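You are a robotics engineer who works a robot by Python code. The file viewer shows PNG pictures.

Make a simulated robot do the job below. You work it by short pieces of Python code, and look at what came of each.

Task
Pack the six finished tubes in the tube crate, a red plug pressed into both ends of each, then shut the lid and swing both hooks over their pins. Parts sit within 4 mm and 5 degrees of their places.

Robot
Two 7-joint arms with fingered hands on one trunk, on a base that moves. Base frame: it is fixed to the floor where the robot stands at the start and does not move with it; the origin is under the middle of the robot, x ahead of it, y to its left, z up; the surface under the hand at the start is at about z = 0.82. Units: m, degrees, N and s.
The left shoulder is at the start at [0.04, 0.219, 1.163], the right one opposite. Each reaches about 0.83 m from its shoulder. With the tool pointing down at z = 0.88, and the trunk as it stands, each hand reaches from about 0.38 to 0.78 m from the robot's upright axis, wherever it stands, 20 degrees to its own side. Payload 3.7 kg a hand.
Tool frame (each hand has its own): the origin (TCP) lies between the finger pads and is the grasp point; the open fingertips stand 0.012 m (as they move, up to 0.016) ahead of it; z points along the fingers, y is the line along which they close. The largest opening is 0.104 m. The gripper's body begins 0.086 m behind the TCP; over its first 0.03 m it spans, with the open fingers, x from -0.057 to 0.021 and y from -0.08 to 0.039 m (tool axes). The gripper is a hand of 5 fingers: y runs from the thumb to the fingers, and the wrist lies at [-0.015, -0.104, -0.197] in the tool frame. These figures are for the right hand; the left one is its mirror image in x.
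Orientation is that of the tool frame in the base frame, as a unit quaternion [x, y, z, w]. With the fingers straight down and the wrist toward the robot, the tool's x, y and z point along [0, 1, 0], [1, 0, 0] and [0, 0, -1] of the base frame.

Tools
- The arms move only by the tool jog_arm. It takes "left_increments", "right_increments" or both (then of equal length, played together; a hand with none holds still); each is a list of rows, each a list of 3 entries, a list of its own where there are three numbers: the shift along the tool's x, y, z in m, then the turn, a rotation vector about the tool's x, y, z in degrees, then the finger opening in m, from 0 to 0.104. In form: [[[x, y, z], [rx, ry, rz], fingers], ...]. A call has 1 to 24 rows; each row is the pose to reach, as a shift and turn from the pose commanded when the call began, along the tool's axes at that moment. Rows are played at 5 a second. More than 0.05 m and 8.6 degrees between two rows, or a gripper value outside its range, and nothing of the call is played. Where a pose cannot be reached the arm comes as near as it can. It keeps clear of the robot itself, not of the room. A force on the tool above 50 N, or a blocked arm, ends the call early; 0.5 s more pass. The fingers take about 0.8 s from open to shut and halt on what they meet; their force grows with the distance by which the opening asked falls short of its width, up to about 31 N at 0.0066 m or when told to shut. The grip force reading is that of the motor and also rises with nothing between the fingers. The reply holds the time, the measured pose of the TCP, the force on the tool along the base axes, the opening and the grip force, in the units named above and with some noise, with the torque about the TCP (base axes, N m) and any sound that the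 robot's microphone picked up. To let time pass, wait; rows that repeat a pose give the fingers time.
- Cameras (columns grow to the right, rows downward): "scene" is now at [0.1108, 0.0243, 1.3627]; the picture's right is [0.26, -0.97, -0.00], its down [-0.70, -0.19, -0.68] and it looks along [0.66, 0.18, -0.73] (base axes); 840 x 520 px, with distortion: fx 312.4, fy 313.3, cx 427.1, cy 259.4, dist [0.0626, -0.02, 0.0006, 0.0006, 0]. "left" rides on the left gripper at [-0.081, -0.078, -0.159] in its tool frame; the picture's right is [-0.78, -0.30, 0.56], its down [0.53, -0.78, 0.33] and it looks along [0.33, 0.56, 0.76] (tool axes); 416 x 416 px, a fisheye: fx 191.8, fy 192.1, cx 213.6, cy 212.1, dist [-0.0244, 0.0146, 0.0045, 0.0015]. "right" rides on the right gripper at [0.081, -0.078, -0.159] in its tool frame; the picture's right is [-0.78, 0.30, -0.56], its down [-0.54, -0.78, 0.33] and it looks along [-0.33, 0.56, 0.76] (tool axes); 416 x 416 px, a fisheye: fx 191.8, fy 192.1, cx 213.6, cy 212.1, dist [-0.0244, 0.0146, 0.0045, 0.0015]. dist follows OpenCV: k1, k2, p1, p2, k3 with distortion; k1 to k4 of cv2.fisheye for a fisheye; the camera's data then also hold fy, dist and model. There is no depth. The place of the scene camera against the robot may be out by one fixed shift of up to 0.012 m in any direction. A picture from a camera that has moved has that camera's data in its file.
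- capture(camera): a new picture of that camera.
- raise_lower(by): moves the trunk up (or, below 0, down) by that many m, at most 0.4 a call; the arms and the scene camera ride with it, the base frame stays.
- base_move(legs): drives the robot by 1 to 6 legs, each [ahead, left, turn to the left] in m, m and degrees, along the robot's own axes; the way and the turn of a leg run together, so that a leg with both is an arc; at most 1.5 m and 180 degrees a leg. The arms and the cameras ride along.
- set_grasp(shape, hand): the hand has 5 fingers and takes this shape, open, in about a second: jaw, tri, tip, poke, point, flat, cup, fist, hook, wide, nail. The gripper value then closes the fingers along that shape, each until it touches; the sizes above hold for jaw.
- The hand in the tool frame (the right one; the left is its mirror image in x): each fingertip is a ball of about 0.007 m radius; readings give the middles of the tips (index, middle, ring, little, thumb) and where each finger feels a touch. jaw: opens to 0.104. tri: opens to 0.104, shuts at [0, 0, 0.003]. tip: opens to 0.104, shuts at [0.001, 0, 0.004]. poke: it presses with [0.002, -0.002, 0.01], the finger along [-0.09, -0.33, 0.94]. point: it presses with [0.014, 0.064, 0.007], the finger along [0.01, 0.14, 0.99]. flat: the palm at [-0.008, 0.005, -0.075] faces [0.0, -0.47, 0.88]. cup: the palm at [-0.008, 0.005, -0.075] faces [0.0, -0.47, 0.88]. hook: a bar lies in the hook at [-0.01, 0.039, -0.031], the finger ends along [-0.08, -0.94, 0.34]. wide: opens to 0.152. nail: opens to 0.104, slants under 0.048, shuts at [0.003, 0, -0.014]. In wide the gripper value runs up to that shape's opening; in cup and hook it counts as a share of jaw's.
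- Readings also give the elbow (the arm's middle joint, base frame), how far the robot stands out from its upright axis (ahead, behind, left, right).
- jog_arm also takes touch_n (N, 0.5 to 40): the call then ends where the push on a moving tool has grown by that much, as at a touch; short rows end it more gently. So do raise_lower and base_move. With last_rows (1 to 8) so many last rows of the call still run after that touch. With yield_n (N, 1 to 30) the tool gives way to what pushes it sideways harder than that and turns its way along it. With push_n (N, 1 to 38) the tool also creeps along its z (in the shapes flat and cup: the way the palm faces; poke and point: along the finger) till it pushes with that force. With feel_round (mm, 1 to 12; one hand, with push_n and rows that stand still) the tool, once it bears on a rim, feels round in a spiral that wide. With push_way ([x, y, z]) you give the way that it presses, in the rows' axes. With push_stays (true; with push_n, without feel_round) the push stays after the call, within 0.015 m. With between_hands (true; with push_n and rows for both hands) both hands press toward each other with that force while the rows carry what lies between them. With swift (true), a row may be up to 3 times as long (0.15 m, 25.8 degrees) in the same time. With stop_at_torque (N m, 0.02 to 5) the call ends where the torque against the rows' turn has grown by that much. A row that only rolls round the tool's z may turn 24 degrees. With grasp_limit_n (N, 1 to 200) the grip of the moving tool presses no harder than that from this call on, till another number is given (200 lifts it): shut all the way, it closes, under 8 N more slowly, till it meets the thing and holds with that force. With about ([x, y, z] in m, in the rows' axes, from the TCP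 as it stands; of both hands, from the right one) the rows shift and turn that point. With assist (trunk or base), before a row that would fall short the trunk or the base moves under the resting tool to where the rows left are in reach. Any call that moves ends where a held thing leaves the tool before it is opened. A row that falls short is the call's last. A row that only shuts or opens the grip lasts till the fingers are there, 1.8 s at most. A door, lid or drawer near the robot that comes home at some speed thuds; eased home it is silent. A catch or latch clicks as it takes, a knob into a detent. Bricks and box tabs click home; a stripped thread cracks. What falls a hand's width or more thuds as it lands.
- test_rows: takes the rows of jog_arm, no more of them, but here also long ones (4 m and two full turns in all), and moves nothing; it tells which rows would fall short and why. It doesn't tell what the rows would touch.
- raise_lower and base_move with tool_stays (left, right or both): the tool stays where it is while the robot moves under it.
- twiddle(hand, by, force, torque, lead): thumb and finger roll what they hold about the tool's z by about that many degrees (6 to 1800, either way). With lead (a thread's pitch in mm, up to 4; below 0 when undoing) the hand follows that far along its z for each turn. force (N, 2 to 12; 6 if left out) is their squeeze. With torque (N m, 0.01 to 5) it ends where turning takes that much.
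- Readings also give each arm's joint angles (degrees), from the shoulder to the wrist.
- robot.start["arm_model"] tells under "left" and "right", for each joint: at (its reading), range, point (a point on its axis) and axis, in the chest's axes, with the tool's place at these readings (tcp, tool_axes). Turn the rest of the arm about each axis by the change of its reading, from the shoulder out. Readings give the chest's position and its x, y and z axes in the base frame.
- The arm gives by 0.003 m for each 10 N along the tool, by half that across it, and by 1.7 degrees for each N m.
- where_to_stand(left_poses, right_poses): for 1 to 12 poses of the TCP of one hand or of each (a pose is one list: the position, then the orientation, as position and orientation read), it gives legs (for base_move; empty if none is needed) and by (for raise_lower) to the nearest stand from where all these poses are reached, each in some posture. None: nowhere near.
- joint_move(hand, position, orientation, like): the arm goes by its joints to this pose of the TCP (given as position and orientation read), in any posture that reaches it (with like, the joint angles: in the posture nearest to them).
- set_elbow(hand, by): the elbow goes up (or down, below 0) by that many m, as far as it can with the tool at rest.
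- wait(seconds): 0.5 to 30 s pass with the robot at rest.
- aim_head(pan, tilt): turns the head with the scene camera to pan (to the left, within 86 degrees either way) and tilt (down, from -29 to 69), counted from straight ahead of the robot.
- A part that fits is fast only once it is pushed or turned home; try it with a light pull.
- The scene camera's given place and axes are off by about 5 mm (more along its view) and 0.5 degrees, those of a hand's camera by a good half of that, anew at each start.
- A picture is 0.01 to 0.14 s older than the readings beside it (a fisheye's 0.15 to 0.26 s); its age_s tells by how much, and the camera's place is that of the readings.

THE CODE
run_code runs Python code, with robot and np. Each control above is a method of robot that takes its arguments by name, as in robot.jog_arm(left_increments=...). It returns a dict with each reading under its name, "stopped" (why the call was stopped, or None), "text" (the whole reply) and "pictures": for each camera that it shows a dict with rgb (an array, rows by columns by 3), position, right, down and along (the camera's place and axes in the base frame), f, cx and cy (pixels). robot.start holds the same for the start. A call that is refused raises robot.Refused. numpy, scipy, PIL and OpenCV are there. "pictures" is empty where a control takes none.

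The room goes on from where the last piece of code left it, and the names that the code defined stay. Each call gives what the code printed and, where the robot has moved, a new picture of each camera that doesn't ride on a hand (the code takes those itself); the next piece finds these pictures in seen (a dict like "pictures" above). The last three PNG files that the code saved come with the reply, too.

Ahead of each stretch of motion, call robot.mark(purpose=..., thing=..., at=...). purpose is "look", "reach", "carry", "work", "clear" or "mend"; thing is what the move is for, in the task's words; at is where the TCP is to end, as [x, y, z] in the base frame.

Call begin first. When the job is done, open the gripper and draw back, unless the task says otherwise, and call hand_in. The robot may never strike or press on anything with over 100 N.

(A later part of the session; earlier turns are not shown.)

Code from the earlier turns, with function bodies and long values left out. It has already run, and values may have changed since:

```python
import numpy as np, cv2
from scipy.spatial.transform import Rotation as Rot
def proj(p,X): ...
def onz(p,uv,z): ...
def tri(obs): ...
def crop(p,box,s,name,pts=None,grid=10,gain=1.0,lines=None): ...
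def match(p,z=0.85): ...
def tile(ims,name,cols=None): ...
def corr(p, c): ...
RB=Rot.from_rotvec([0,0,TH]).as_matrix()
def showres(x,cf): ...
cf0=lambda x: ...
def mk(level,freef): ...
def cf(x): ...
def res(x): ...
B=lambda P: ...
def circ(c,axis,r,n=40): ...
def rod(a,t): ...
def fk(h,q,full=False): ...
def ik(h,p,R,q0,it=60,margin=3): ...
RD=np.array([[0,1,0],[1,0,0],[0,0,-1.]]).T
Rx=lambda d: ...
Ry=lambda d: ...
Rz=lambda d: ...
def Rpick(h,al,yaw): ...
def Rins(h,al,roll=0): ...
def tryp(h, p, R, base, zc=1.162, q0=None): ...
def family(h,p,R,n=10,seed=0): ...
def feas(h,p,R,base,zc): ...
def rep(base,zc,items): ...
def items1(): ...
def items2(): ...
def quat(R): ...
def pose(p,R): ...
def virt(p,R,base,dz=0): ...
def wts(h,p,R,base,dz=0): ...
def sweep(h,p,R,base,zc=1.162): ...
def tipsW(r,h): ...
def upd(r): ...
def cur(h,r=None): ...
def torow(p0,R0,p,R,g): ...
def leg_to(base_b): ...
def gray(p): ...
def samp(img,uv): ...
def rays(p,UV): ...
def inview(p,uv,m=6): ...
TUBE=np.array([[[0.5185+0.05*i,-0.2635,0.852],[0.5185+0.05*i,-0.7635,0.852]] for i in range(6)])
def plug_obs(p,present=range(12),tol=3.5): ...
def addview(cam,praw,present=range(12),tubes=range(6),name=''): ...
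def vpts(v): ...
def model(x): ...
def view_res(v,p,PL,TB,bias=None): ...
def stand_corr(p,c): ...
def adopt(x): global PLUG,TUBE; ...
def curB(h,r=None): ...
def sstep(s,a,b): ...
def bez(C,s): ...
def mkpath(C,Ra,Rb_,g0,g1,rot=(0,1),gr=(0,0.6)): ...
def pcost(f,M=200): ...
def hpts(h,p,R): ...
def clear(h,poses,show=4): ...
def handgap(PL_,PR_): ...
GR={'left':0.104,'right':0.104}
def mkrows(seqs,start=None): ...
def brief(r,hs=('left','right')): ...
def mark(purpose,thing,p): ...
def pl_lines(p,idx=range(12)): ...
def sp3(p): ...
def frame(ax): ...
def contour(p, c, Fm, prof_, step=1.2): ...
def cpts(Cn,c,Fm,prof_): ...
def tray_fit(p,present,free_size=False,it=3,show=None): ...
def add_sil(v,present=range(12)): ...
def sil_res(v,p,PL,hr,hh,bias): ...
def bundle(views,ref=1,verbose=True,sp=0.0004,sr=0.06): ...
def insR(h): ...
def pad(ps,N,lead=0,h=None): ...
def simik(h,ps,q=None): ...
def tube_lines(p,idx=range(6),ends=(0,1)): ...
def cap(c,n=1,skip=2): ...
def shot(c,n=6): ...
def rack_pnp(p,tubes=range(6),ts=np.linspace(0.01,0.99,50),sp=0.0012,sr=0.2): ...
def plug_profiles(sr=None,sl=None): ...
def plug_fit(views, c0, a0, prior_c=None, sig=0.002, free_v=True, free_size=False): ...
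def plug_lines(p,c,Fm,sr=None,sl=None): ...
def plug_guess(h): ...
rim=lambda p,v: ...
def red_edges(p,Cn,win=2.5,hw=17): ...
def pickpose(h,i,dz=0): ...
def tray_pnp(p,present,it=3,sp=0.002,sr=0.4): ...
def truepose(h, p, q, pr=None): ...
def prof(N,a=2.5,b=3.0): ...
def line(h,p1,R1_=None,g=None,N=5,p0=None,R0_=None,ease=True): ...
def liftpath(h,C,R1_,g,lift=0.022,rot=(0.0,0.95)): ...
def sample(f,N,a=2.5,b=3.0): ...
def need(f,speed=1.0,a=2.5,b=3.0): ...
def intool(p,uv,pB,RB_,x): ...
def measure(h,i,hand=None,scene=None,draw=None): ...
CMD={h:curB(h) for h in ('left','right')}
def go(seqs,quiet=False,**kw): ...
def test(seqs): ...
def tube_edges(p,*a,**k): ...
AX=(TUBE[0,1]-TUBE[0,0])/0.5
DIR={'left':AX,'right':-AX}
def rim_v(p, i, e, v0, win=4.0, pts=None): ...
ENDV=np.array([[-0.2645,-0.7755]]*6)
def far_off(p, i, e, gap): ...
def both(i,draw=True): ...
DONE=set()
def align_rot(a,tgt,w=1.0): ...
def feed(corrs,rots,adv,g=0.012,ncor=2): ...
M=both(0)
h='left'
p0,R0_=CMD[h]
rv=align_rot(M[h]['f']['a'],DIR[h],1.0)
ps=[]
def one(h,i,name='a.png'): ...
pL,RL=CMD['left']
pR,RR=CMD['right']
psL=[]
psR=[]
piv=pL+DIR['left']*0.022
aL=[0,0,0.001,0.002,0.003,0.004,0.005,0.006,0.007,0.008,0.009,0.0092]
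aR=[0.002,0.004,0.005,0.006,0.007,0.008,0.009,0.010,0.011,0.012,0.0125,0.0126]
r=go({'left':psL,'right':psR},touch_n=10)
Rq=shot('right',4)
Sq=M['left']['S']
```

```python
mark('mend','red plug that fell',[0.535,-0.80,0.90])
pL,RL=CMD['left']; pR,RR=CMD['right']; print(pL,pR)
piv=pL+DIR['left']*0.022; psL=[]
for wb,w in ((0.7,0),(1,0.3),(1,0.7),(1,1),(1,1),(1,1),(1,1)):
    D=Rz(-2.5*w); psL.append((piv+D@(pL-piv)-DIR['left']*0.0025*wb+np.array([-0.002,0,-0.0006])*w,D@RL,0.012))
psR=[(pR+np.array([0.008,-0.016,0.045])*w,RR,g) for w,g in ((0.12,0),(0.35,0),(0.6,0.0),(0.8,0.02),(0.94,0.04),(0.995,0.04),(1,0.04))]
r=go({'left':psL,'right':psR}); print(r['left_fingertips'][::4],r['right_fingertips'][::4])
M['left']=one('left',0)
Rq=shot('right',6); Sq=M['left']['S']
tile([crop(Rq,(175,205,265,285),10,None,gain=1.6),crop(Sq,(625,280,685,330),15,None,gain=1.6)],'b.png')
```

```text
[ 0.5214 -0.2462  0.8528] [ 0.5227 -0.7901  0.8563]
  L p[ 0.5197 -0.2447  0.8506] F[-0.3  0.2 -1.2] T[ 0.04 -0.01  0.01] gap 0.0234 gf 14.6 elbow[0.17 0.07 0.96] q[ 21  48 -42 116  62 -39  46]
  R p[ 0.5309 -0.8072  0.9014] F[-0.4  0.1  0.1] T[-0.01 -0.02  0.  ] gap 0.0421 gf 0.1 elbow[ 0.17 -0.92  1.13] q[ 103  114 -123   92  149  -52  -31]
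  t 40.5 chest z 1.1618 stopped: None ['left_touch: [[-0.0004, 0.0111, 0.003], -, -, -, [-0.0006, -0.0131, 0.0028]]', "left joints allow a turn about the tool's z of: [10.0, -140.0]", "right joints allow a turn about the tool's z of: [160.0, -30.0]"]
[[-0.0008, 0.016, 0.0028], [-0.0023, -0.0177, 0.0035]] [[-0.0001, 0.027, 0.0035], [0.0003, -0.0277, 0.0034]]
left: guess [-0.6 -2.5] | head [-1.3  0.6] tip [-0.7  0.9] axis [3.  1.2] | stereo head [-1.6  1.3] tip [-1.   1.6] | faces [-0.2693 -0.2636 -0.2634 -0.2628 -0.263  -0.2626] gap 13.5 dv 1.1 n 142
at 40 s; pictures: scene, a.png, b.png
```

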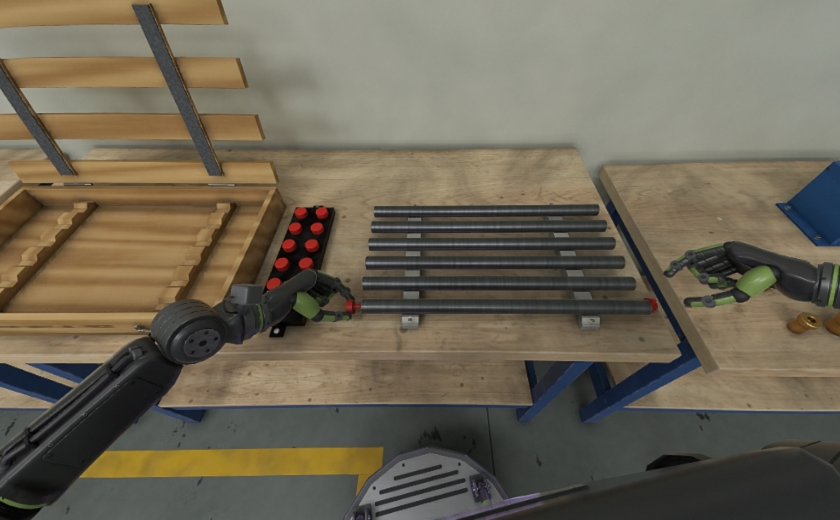

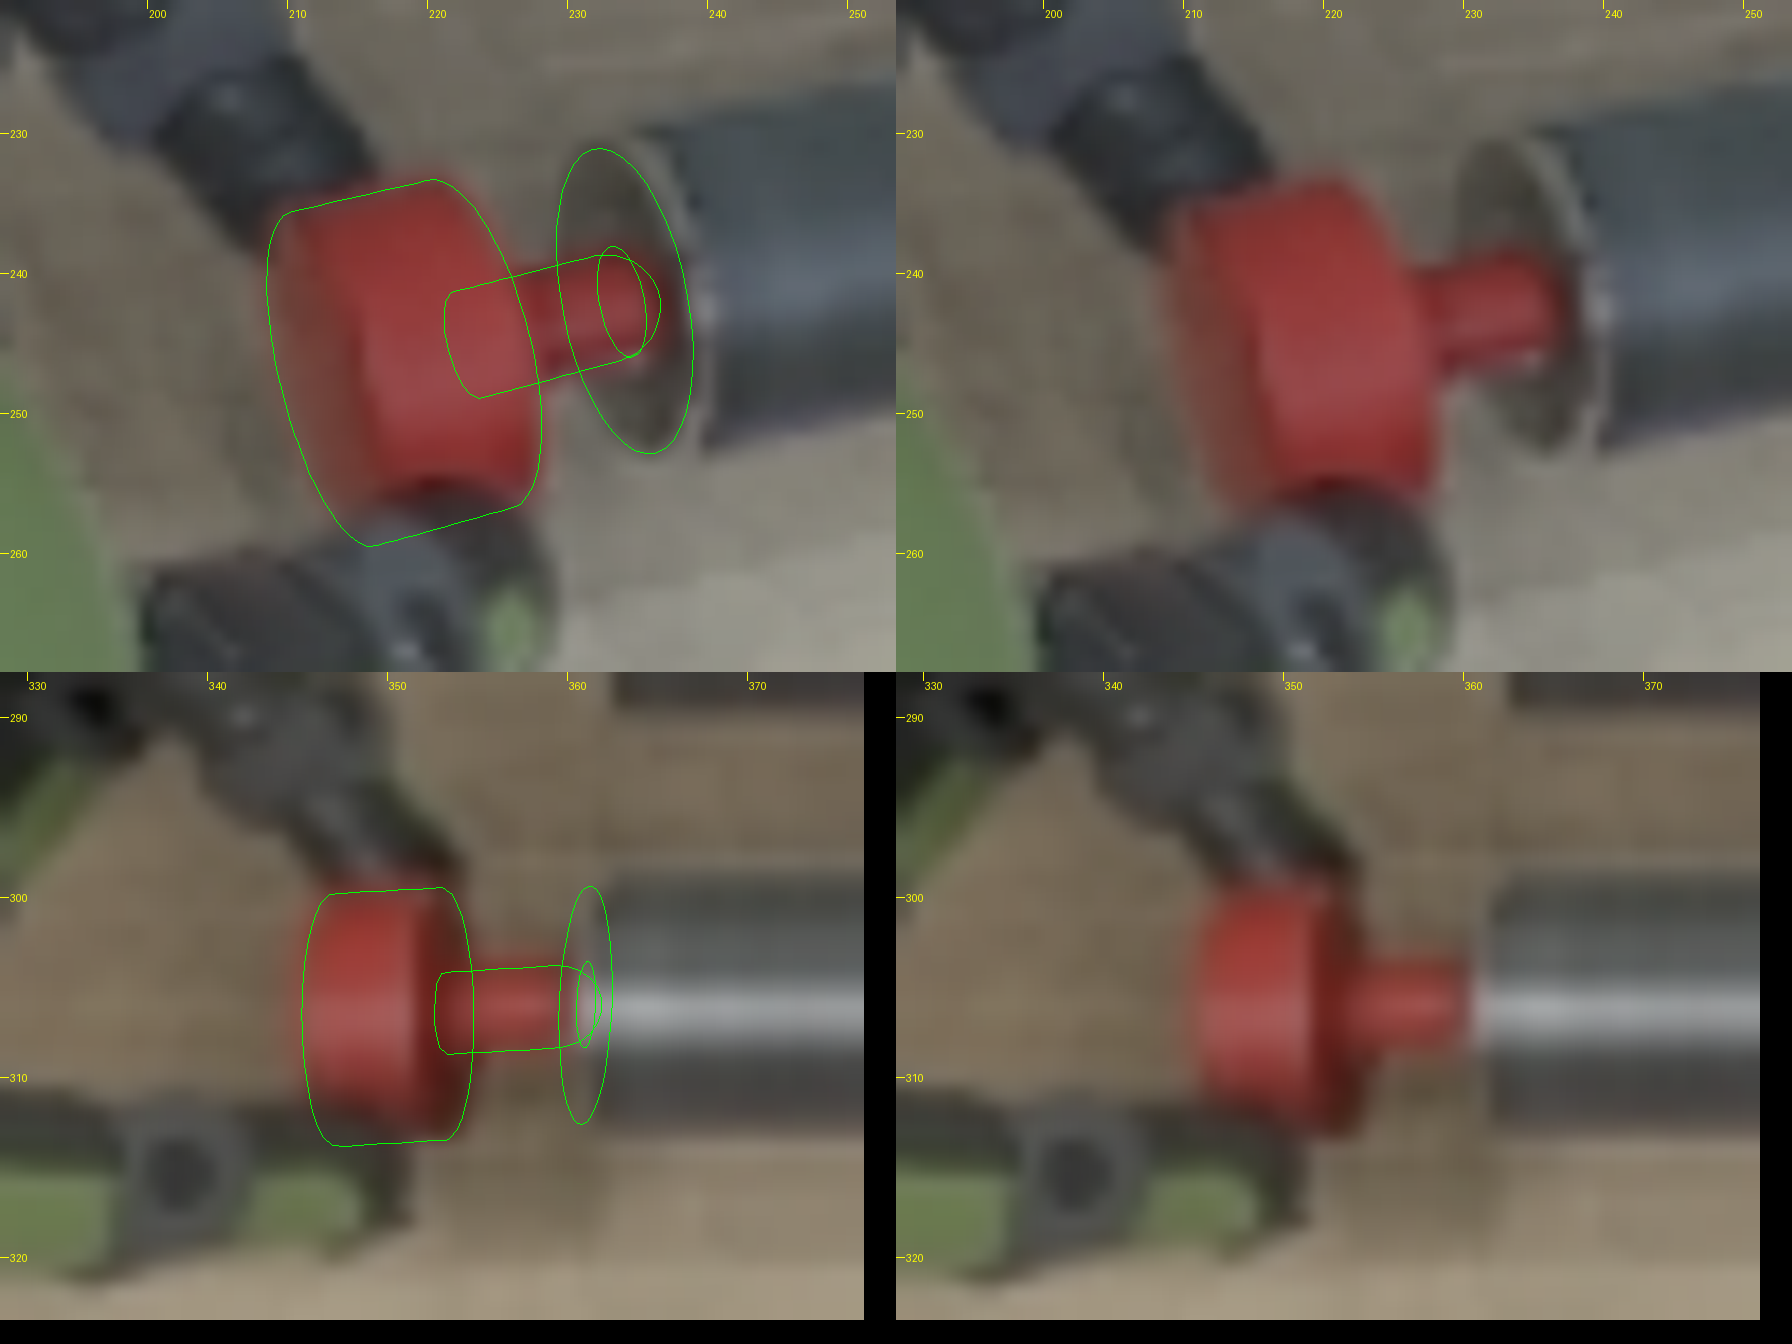

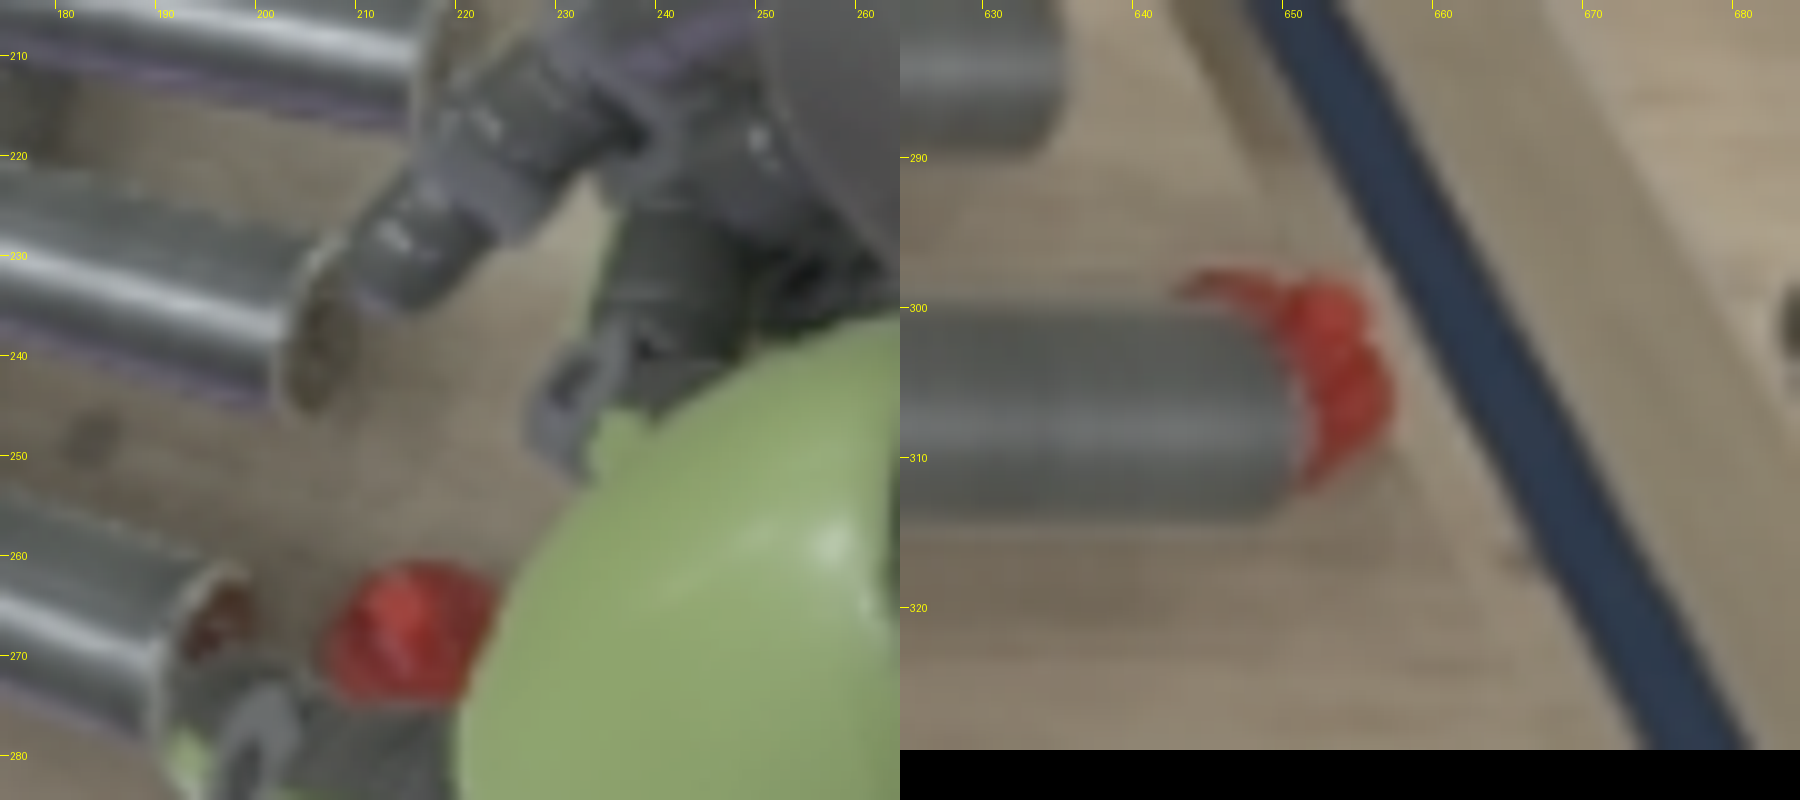

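```python
mark('work','red plug into tube',CMD['left'][0]+DIR['left']*0.013)
pL,RL=CMD['left']; piv=pL+DIR['left']*0.022; psL=[]
for k,a in enumerate([0.001,0.002,0.0035,0.005,0.0065,0.008,0.009,0.0092]):
    w=min(1,(k+1)/4); D=Rz(-1.5*w); psL.append((piv+D@(pL-piv)+DIR['left']*a,D@RL,0.012))
r=go({'left':psL},touch_n=4.5); print(r['left_fingertips'][::4])
M['left']=one('left',0)
```

```text
L p[ 0.5188 -0.2471  0.8533] F[-0.6 -0.1  0.3] T[ 0.   -0.05  0.02] gap 0.0204 gf 29.4 elbow[0.17 0.07 0.96] q[ 22  48 -43 116  63 -40  45]
  t 42.0 chest z 1.1618 stopped: stopped in row 5 (left hand): the force on the tool changed by as much as was asked; the commanded pose now lies on the row's line, as far along as the tool got ['left_touch: [[-0.0011, 0.0126, 0.0027], -, -, -, [0.0012, -0.0132, 0.0033]]', "left joints allow a turn about the tool's z of: [10.0, -140.0]", "stopped in row 5 (left hand): the force on the tool changed by as much as was asked; the commanded pose now lies on the row's line, as far along as the tool got"]
[[-0.0008, 0.016, 0.0028], [0.0004, -0.0169, 0.0025]]
left: guess [-1.7  0.1] | head [ 0.5 -1.4] tip [-0.1 -1.1] axis [-2.6  1.2] | stereo head [-0.2  0.1] tip [-0.8  0.4] | faces [-0.2695 -0.2625 -0.2626 -0.2631 -0.2628 -0.2635] gap 12.7 dv 2.7 n 134
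at 42 s; pictures: scene, a.png
```

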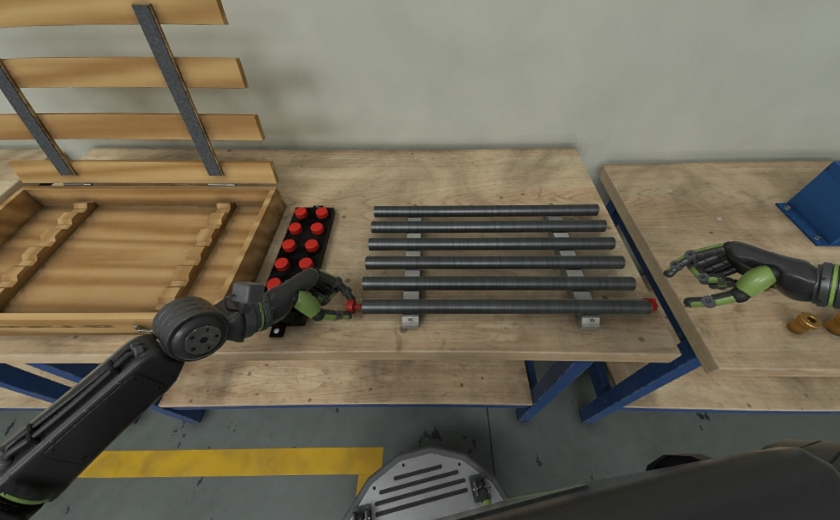

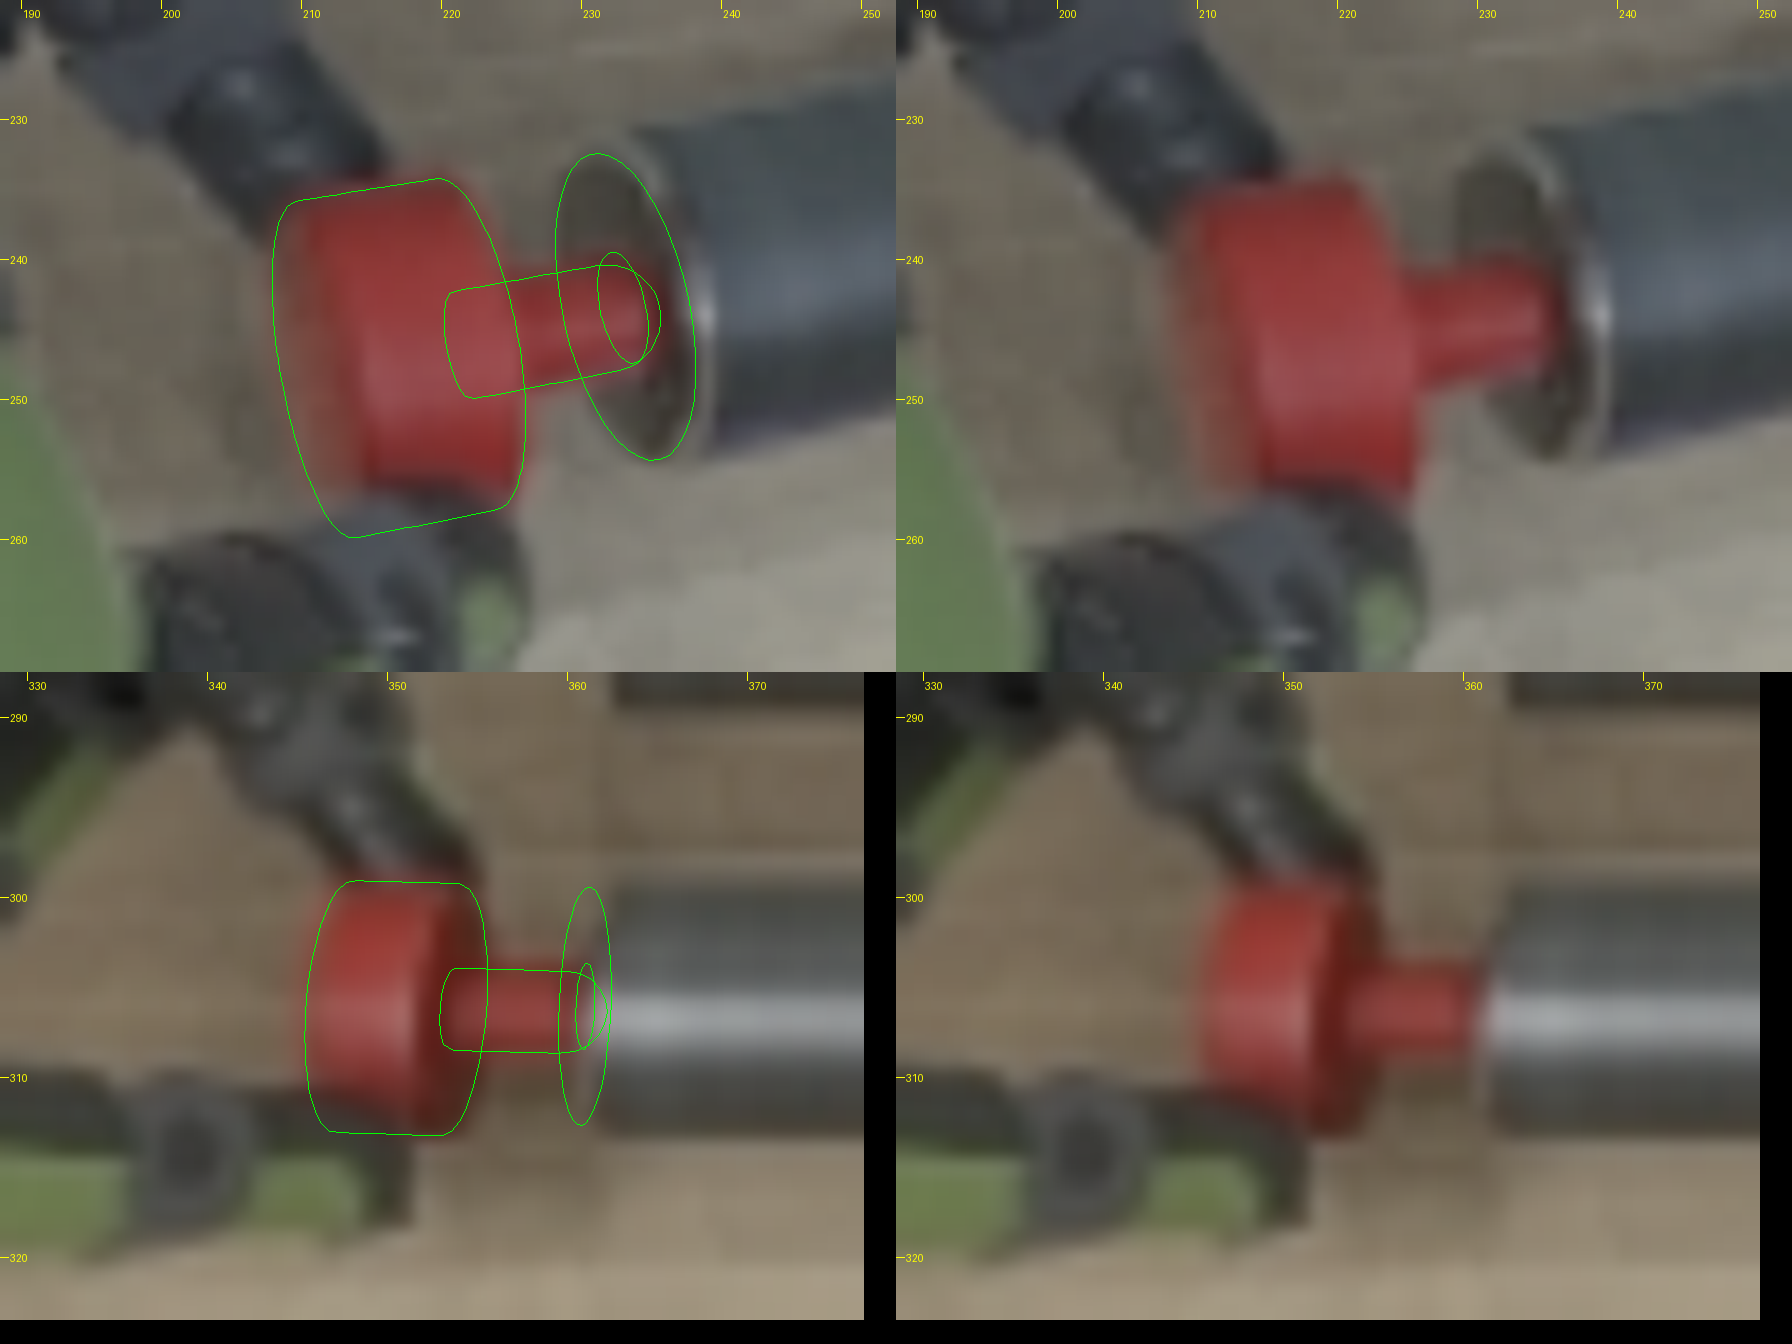

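```python
p0,R0_=CMD['right']; R1_=Rx(-5)@RD; v=-0.62
c=TUBE[0,0]+AX*((v-TUBE[0,0,1])/AX[1]); p1=c+[0.0005,0,0.001]
fR=mkpath([p0,p0+[0,0.03,0.04],p1+[0,-0.01,0.12],p1+[0,0,0.06],p1],R0_,R1_,0.04,0.036,rot=(0,0.7))
N=need(fR,0.8); psR=sample(fR,N); print(N,test({'right':psR})); print(simik('right',psR)[::3].round(2))
mark('reach','tube',p1)
r=go({'right':psR})
Rq=rack_pnp(shot('right',6))[0]; tp=truepose('right',shot('right',1),Rq); print('true',tp[0]-c,tp[2])
crop(Rq,(140,170,300,330),6,'a.png',gain=1.5)
```

```text
13 right hand would fall short: row 8, 9, 10, 11, 12, 13 (row 8: joint 4 at its end (1 is at the shoulder); short by 0.003 m and 1.0 degrees; another posture of the arm reaches the last pose; with assist the robot looks for a place from which the rows are in reach)
[[ 103.74  115.82 -120.67   95.77  142.42  -49.73  -25.3     0.      0.16   -0.92    1.12]
 [  83.73  116.95  -99.01  120.85  109.18  -34.7     8.62    0.      0.15   -0.92    1.17]
 [  71.51  107.52  -83.13  140.38   59.67  -48.51   59.82    0.      0.21   -0.92    1.19]
 [  63.3    81.19  -79.69  141.     41.32  -78.38   76.33   15.33    0.34   -0.9     1.13]
 [  53.05   78.66  -81.23  141.     27.03  -76.98   82.99    6.58    0.34   -0.89    1.12]]
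  R p[ 0.5228 -0.6665  0.9354] F[0.1 1.3 0. ] T[0.   0.02 0.01] gap 0.0378 gf 0.0 elbow[ 0.23 -0.92  1.19] q[ 66 104 -77 144  54 -56  66]
  t 44.2 chest z 1.1618 stopped: None ['left_touch: [[-0.0008, 0.0112, 0.0029], -, -, -, [0.0001, -0.0131, 0.0026]]', 'right hand out of reach, approached as far as the arm can: row 8 (row 8: joint 4 at its end (1 is at the shoulder); short by 0.004 m and 1.0 degrees)', "right joints allow a turn about the tool's z of: [0.0, -230.0]"]
true [ 0.003  -0.047   0.0838] [-0.0668 -0.183  -0.2214]
at 44 s; pictures: scene, a.png
```

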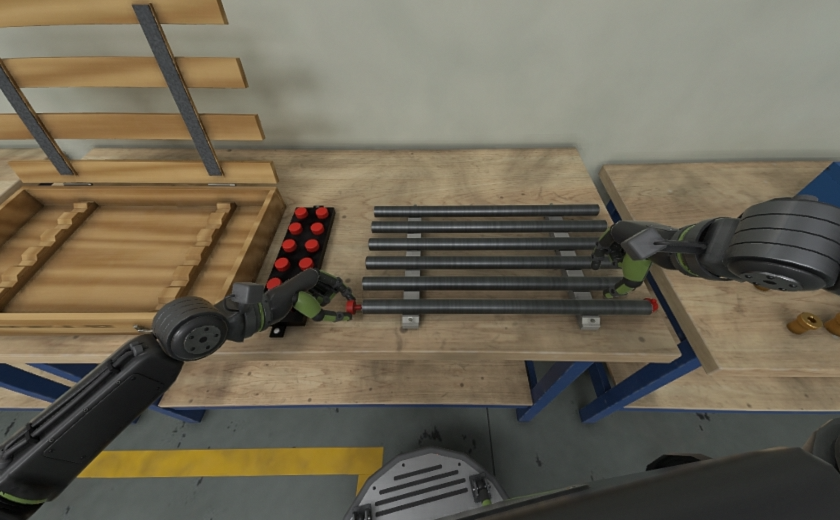

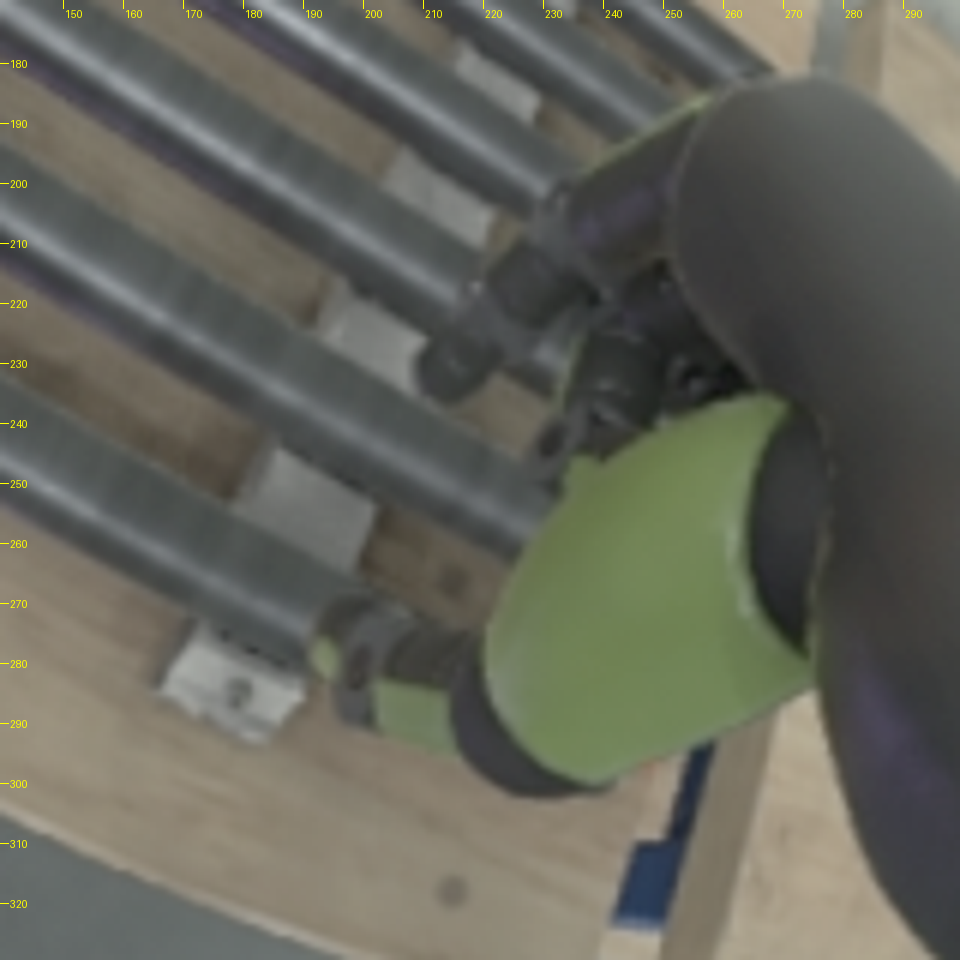

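```python
def go(seqs,quiet=False,check=True,**kw):
    if check:
        t=test(seqs)
        if 'every row is in reach' not in t: raise RuntimeError(t)
    r=upd(robot.jog_arm(**mkrows(seqs,CMD),**kw)); short='out of reach' in r['text']
    for h,ps in seqs.items():
        GR[h]=ps[-1][2]; CMD[h]=(np.array(ps[-1][0]),ps[-1][1]) if r['stopped'] is None and not short else curB(h)
    if not quiet: brief(r,list(seqs))
    return r
CMD['right']=curB('right')
Sq=M['left']['S']; print('rails',[(onz(Sq,q,0.845)@RB).round(3) for q in [(582,320),(600,320),(402,320),(419,320)]])
p0,R0_=CMD['right']; R1_=Ry(15)@Rx(10)@RD; v=-0.635
c=TUBE[0,0]+AX*((v-TUBE[0,0,1])/AX[1]); p1=c-R1_@np.array([0,-0.0005,0.003])+[0,0,-0.0005]
fR=mkpath([p0,p1+[0.006,-0.005,0.06],p1+[0.003,0,0.03],p1],R0_,R1_,0.036,0.036,rot=(0,0.6))
N=need(fR,0.6); psR=sample(fR,N); print(N,simik('right',psR)[::2].round(2))
mark('reach','tube',p1)
r=go({'right':psR})
Rq=rack_pnp(shot('right',6))[0]; tp=truepose('right',shot('right',1),Rq); print('true',tp[0]-p1,tp[2])
crop(Rq,(140,170,300,330),6,'a.png',gain=1.5)
```

```text
rails [array([ 0.498, -0.663,  0.845]), array([ 0.498, -0.693,  0.845]), array([ 0.495, -0.345,  0.845]), array([ 0.495, -0.376,  0.845])]
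8 [[ 64.53 101.27 -75.99 141.    56.32 -55.51  64.78   4.39   0.24  -0.92   1.18]
 [ 62.46  95.63 -74.93 138.35  59.43 -59.34  66.84   0.     0.27  -0.92   1.17]
 [ 59.33  90.48 -75.51 132.94  63.2  -59.54  66.21   0.     0.3   -0.91   1.16]
 [ 55.08  88.89 -77.13 131.87  57.43 -56.24  69.06   0.     0.3   -0.91   1.15]]
  R p[ 0.521  -0.6349  0.857 ] F[-4.1  1.   4.5] T[ 0.01 -0.2   0.  ] gap 0.0363 gf 0.1 elbow[ 0.3  -0.91  1.15] q[ 59  89 -81 132  57 -56  69]
  t 46.2 chest z 1.1619 stopped: None ['left_touch: [[-0.0025, 0.012, 0.0034], -, -, -, [-0.0004, -0.0131, 0.0029]]', 'right_touch: [[0.0014, 0.0368, -0.0112], -, -, -, -]', "right joints allow a turn about the tool's z of: [110.0, -220.0]"]
true [-0.002   0.0003  0.0035] [-0.0768 -0.1161 -0.1691]
at 46 s; pictures: scene, a.png
```

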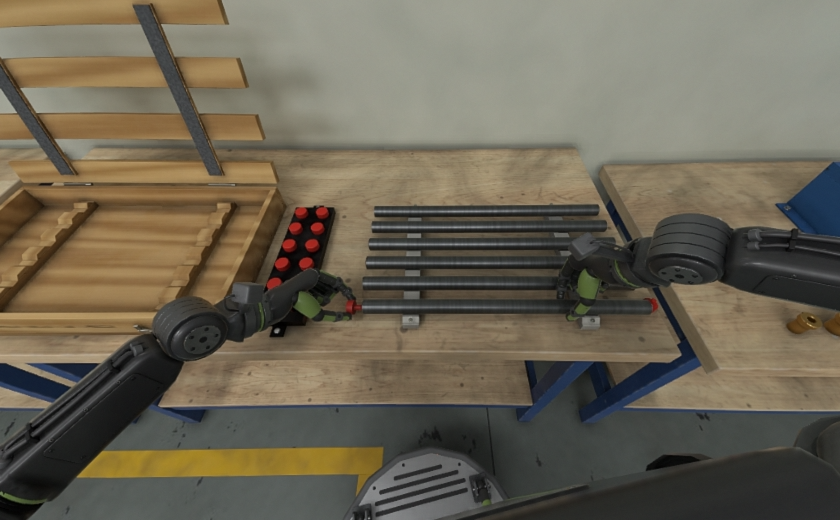

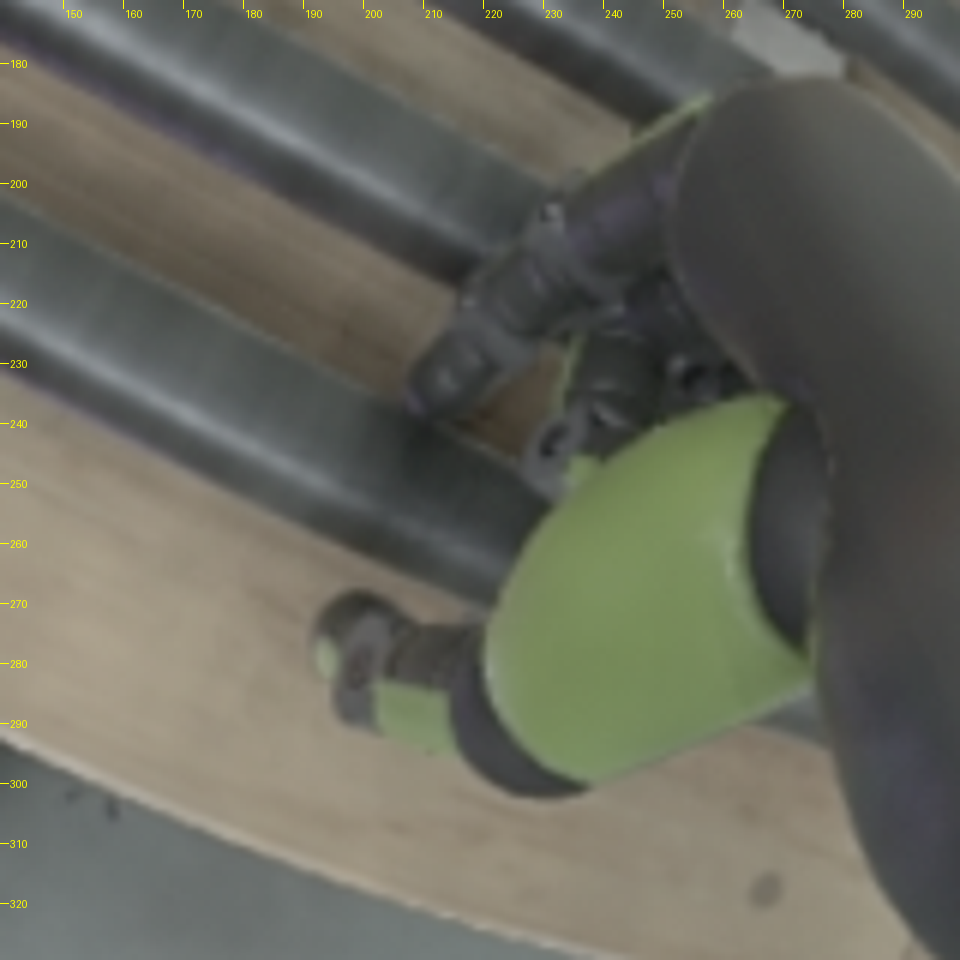

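```python
pR,RR=CMD['right']
mark('work','red plug into tube',CMD['left'][0]+DIR['left']*0.013)
r=go({'right':[(pR,RR,0.027),(pR,RR,0.012),(pR,RR,0.012)]}); print(r['right_fingertips'][::4])
pL,RL=CMD['left']; piv=pL+DIR['left']*0.022; psL=[]
for k,a in enumerate([0.0015,0.003,0.0045,0.006,0.0075,0.009,0.0105,0.012,0.0135,0.015,0.0152]):
    w=min(1,(k+1)/3); D=Rz(1.5*w); psL.append((piv+D@(pL-piv)+DIR['left']*a+np.array([0.0005,0,0])*w,D@RL,0.012))
r=go({'left':psL},touch_n=14); brief(r,['right']); print(r['left_fingertips'][::4])
M['left']=one('left',0)
```

```text
R p[ 0.5241 -0.6352  0.8551] F[ 0.4 -0.4  1.6] T[-0.   -0.02 -0.01] gap 0.0213 gf 30.9 elbow[ 0.31 -0.91  1.15] q[ 59  89 -80 132  58 -56  69]
  t 47.5 chest z 1.1621 stopped: None ['left_mean force: [0.41, -0.05, -0.09]', 'left_touch: [[-0.0027, 0.0125, 0.003], -, -, -, [-0.0004, -0.0136, 0.0028]]', 'right_mean force: [-0.31, -0.04, 2.06]', 'right_touch: [[0.0003, 0.0119, 0.0032], -, -, -, [-0.0003, -0.0124, 0.0033]]', "right joints allow a turn about the tool's z of: [110.0, -220.0]"]
[[-0.0006, 0.0161, 0.0024], [0.0005, -0.0167, 0.0016]]
  L p[ 0.519  -0.2536  0.8495] F[-0.6  3.8 -2.4] T[ 0.06 -0.   -0.07] gap 0.0202 gf 31.0 elbow[0.17 0.06 0.95] q[ 21  46 -43 117  58 -41  49]
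  t 50.5 chest z 1.1617 stopped: stopped in row 11 (left hand): the force on the tool changed by as much as was asked; the commanded pose now lies on the row's line, as far along as the tool got ['left_touch: [[-0.0006, 0.0124, 0.0023], -, -, -, [-0.0043, -0.0126, 0.0029]]', 'right_touch: [[-0.0035, 0.011, 0.0078], -, -, -, [-0.0009, -0.0106, 0.0045]]', "left joints allow a turn about the tool's z of: [10.0, -140.0]", "stopped in row 11 (left hand): the force on the tool changed by as much as was asked; the commanded pose now lies on the row's line, as far along as the tool got"]
  R p[ 0.5267 -0.6383  0.8635] F[ 3.6 -2.5 13.2] T[0.02 0.04 0.01] gap 0.0188 gf 16.7 elbow[ 0.3  -0.91  1.15] q[ 59  90 -80 132  59 -57  68]
  t 50.5 chest z 1.1617 stopped: stopped in row 11 (left hand): the force on the tool changed by as much as was asked; the commanded pose now lies on the row's line, as far along as the tool got ['left_touch: [[-0.0006, 0.0124, 0.0023], -, -, -, [-0.0043, -0.0126, 0.0029]]', 'right_touch: [[-0.0035, 0.011, 0.0078], -, -, -, [-0.0009, -0.0106, 0.0045]]', "left joints allow a turn about the tool's z of: [10.0, -140.0]", "stopped in row 11 (left hand): the force on the tool changed by as much as was asked; the commanded pose now lies on the row's line, as far along as the tool got"]
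[[-0.0002, 0.0167, 0.0026], [-0.0043, -0.0165, 0.0025]]
left: guess [-1.4 -3.7] | head [ 2.2 -5.2] tip [ 3.2 -6.6] axis [ 5.  -6.5] | stereo head [ 0.5 -1.9] tip [ 1.4 -2.9] | faces [-0.2726 -0.2624 -0.2625 -0.2622 -0.2628 -0.2635] gap 8.3 dv 3.5 n 115
at 50 s; pictures: scene, a.png
```

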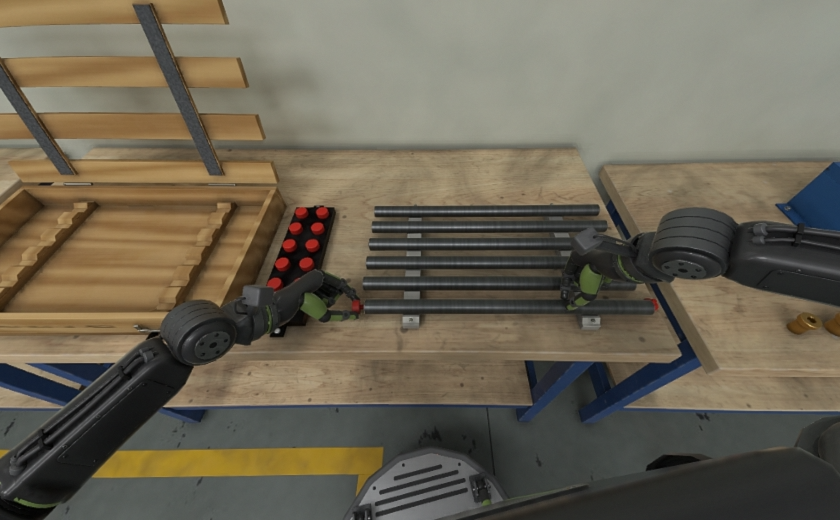

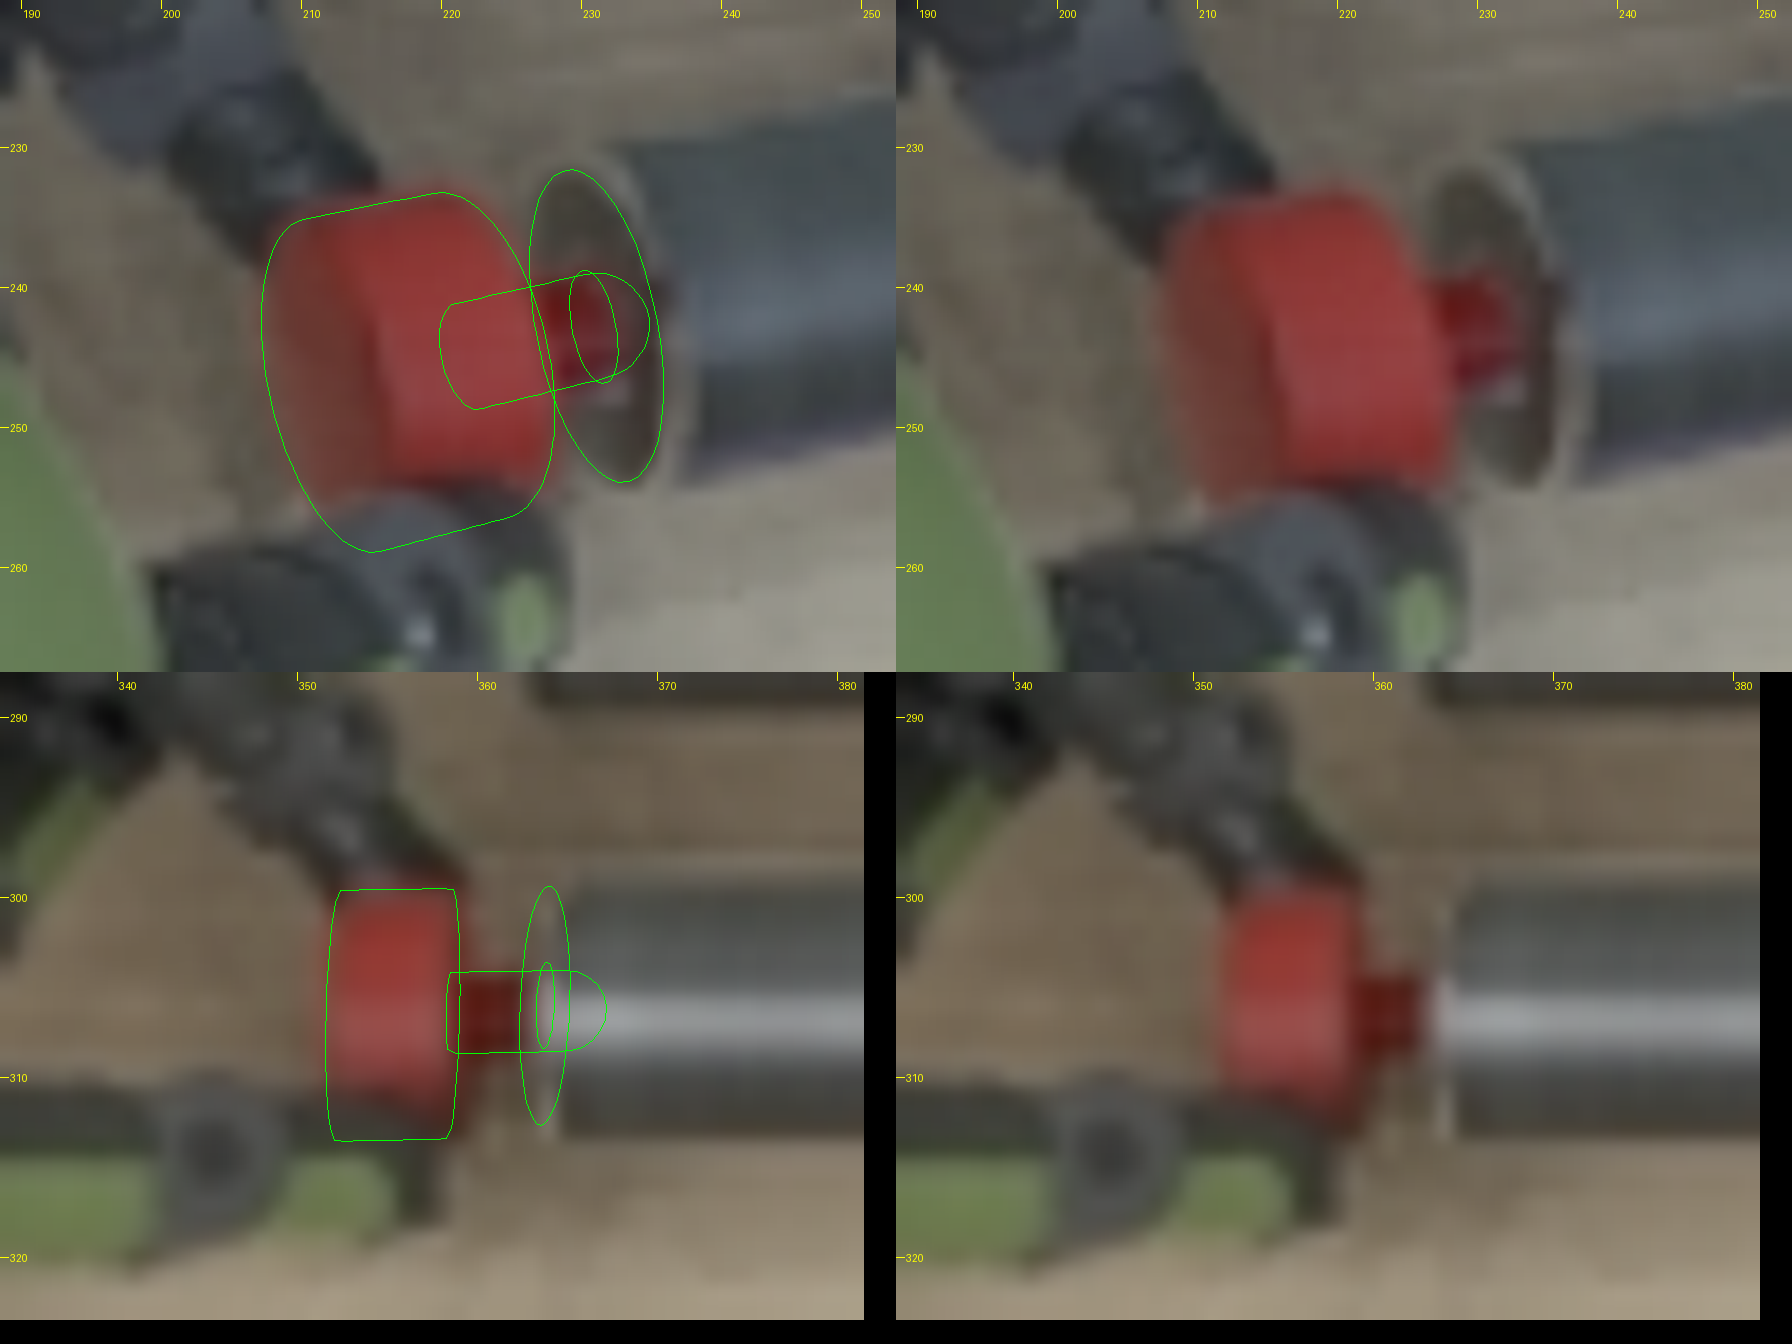

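```python
pR,RR=CMD['right']; print(pR,CMD['left'][0])
R1_=Ry(6)@Rx(10)@RD; c=TUBE[0,0]+AX*((-0.637-TUBE[0,0,1])/AX[1]); p1=c-R1_@np.array([0,-0.0005,0.003])+[0,0,-0.004]
ps=line('right',p1,R1_,g=0.030,N=3,p0=pR,R0_=RR,ease=False); ps=[(pR,RR,0.028)]+ps+[(p1,R1_,0.026),(p1,R1_,0.012),(p1,R1_,0.012)]
r=go({'right':ps}); brief(r,['left']); print(r['right_fingertips'][::4])
```

```text
[ 0.5223 -0.6355  0.8535] [ 0.519  -0.2536  0.8495]
  R p[ 0.5235 -0.641   0.8522] F[-2.3 -1.6  0.4] T[-0.03  0.05 -0.05] gap 0.0227 gf 31.0 elbow[ 0.29 -0.91  1.16] q[ 55  93 -84 137  40 -50  80]
  t 54.6 chest z 1.1625 stopped: None ['left_mean force: [2.3, 1.35, -1.6]', 'left_touch: [[-0.0014, 0.0129, 0.0026], -, -, -, [-0.0002, -0.0119, 0.0019]]', 'right_mean force: [-1.18, -0.61, 0.43]', 'right_touch: [[0.0018, 0.0128, 0.0036], -, -, -, [-0.0003, -0.0151, 0.0026]]', "right joints allow a turn about the tool's z of: [100.0, -20.0]"]
  L p[ 0.5201 -0.2556  0.8506] F[ 1.7  1.4 -1.1] T[0.04 0.   0.04] gap 0.0203 gf 30.0 elbow[0.17 0.06 0.95] q[ 21  46 -43 117  57 -41  49]
  t 54.6 chest z 1.1625 stopped: None ['left_mean force: [2.3, 1.35, -1.6]', 'left_touch: [[-0.0014, 0.0129, 0.0026], -, -, -, [-0.0002, -0.0119, 0.0019]]', 'right_mean force: [-1.18, -0.61, 0.43]', 'right_touch: [[0.0018, 0.0128, 0.0036], -, -, -, [-0.0003, -0.0151, 0.0026]]', "right joints allow a turn about the tool's z of: [100.0, -20.0]"]
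[[0.001, 0.0174, 0.0031], [0.0004, -0.0183, 0.0017]]
at 55 s; pictures: scene
```

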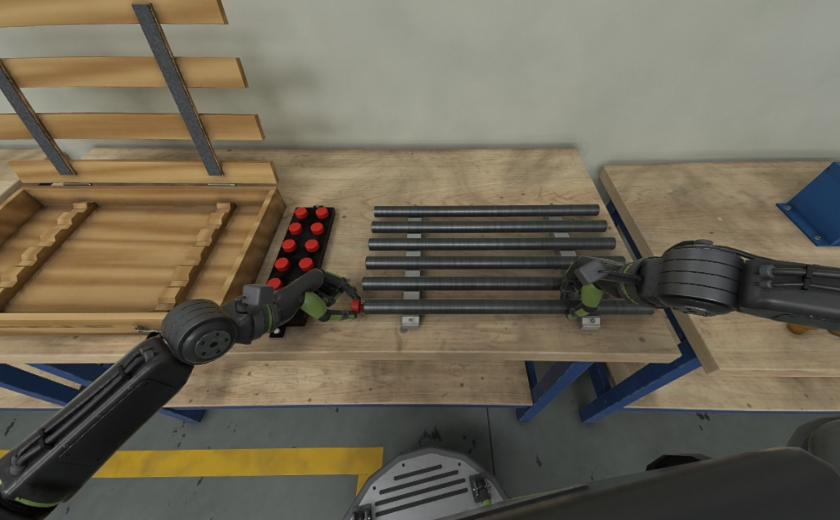

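```python
pL,RL=CMD['left']; pR,RR=CMD['right']; piv=pL+DIR['left']*0.016; psL=[];psR=[]
aL=[0.002,0.004,0.006,0.008,0.010,0.0115,0.013,0.0145,0.016,0.0162]
for k,a in enumerate(aL):
    w=min(1,(k+1)/3); D=Rz(-1.0*w); psL.append((piv+D@(pL-piv)+DIR['left']*a+np.array([0.0005,0,-0.0005])*w,D@RL,0.012))
    psR.append((pR+DIR['right']*a*0.3,RR,0.012))
r=go({'left':psL,'right':psR},touch_n=22); print(r['left_fingertips'][::4],r['right_fingertips'][::4])
def look_end(h,i,name='a.png',c=None):
    Hq=shot(h,5); Sq=shot('scene',5); c=B(curB(h)[0]+DIR[h]*0.012 if c is None else c); ims=[]
    for p,w,s in ((Hq,32,14),(Sq,24,18)):
        u,v_=proj(p,c)[0]; ims.append(crop(p,(u-w,v_-w*0.75,u+w,v_+w*0.75),s,None,gain=1.4))
    tile(ims,name,2); return Hq,Sq
_=look_end('left',0)
```

```text
L p[ 0.5212 -0.2626  0.8506] F[ 0.9 16.5 -2.3] T[ 0.04 -0.01  0.07] gap 0.0202 gf 31.1 elbow[0.17 0.05 0.95] q[ 22  45 -43 116  57 -42  49]
  R p[ 0.5233 -0.6379  0.8525] F[ -1.4 -10.8   0.5] T[-0.02  0.01 -0.08] gap 0.0216 gf 31.2 elbow[ 0.29 -0.91  1.16] q[ 55  92 -83 137  39 -52  80]
  t 56.8 chest z 1.1622 stopped: None ['left_touch: [[0.0004, 0.0119, 0.0035], -, -, -, [0.0036, -0.0122, 0.0027]]', 'right_touch: [[-0.0003, 0.0121, 0.0031], -, -, -, [-0.0016, -0.013, 0.003]]', "left joints allow a turn about the tool's z of: [10.0, -130.0]", "right joints allow a turn about the tool's z of: [100.0, -30.0]"]
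[[0.0004, 0.0166, 0.0025], [0.0033, -0.0173, 0.0025]] [[0.0, 0.0172, 0.0036], [-0.0027, -0.0181, 0.002]]
at 57 s; pictures: scene, a.png
```

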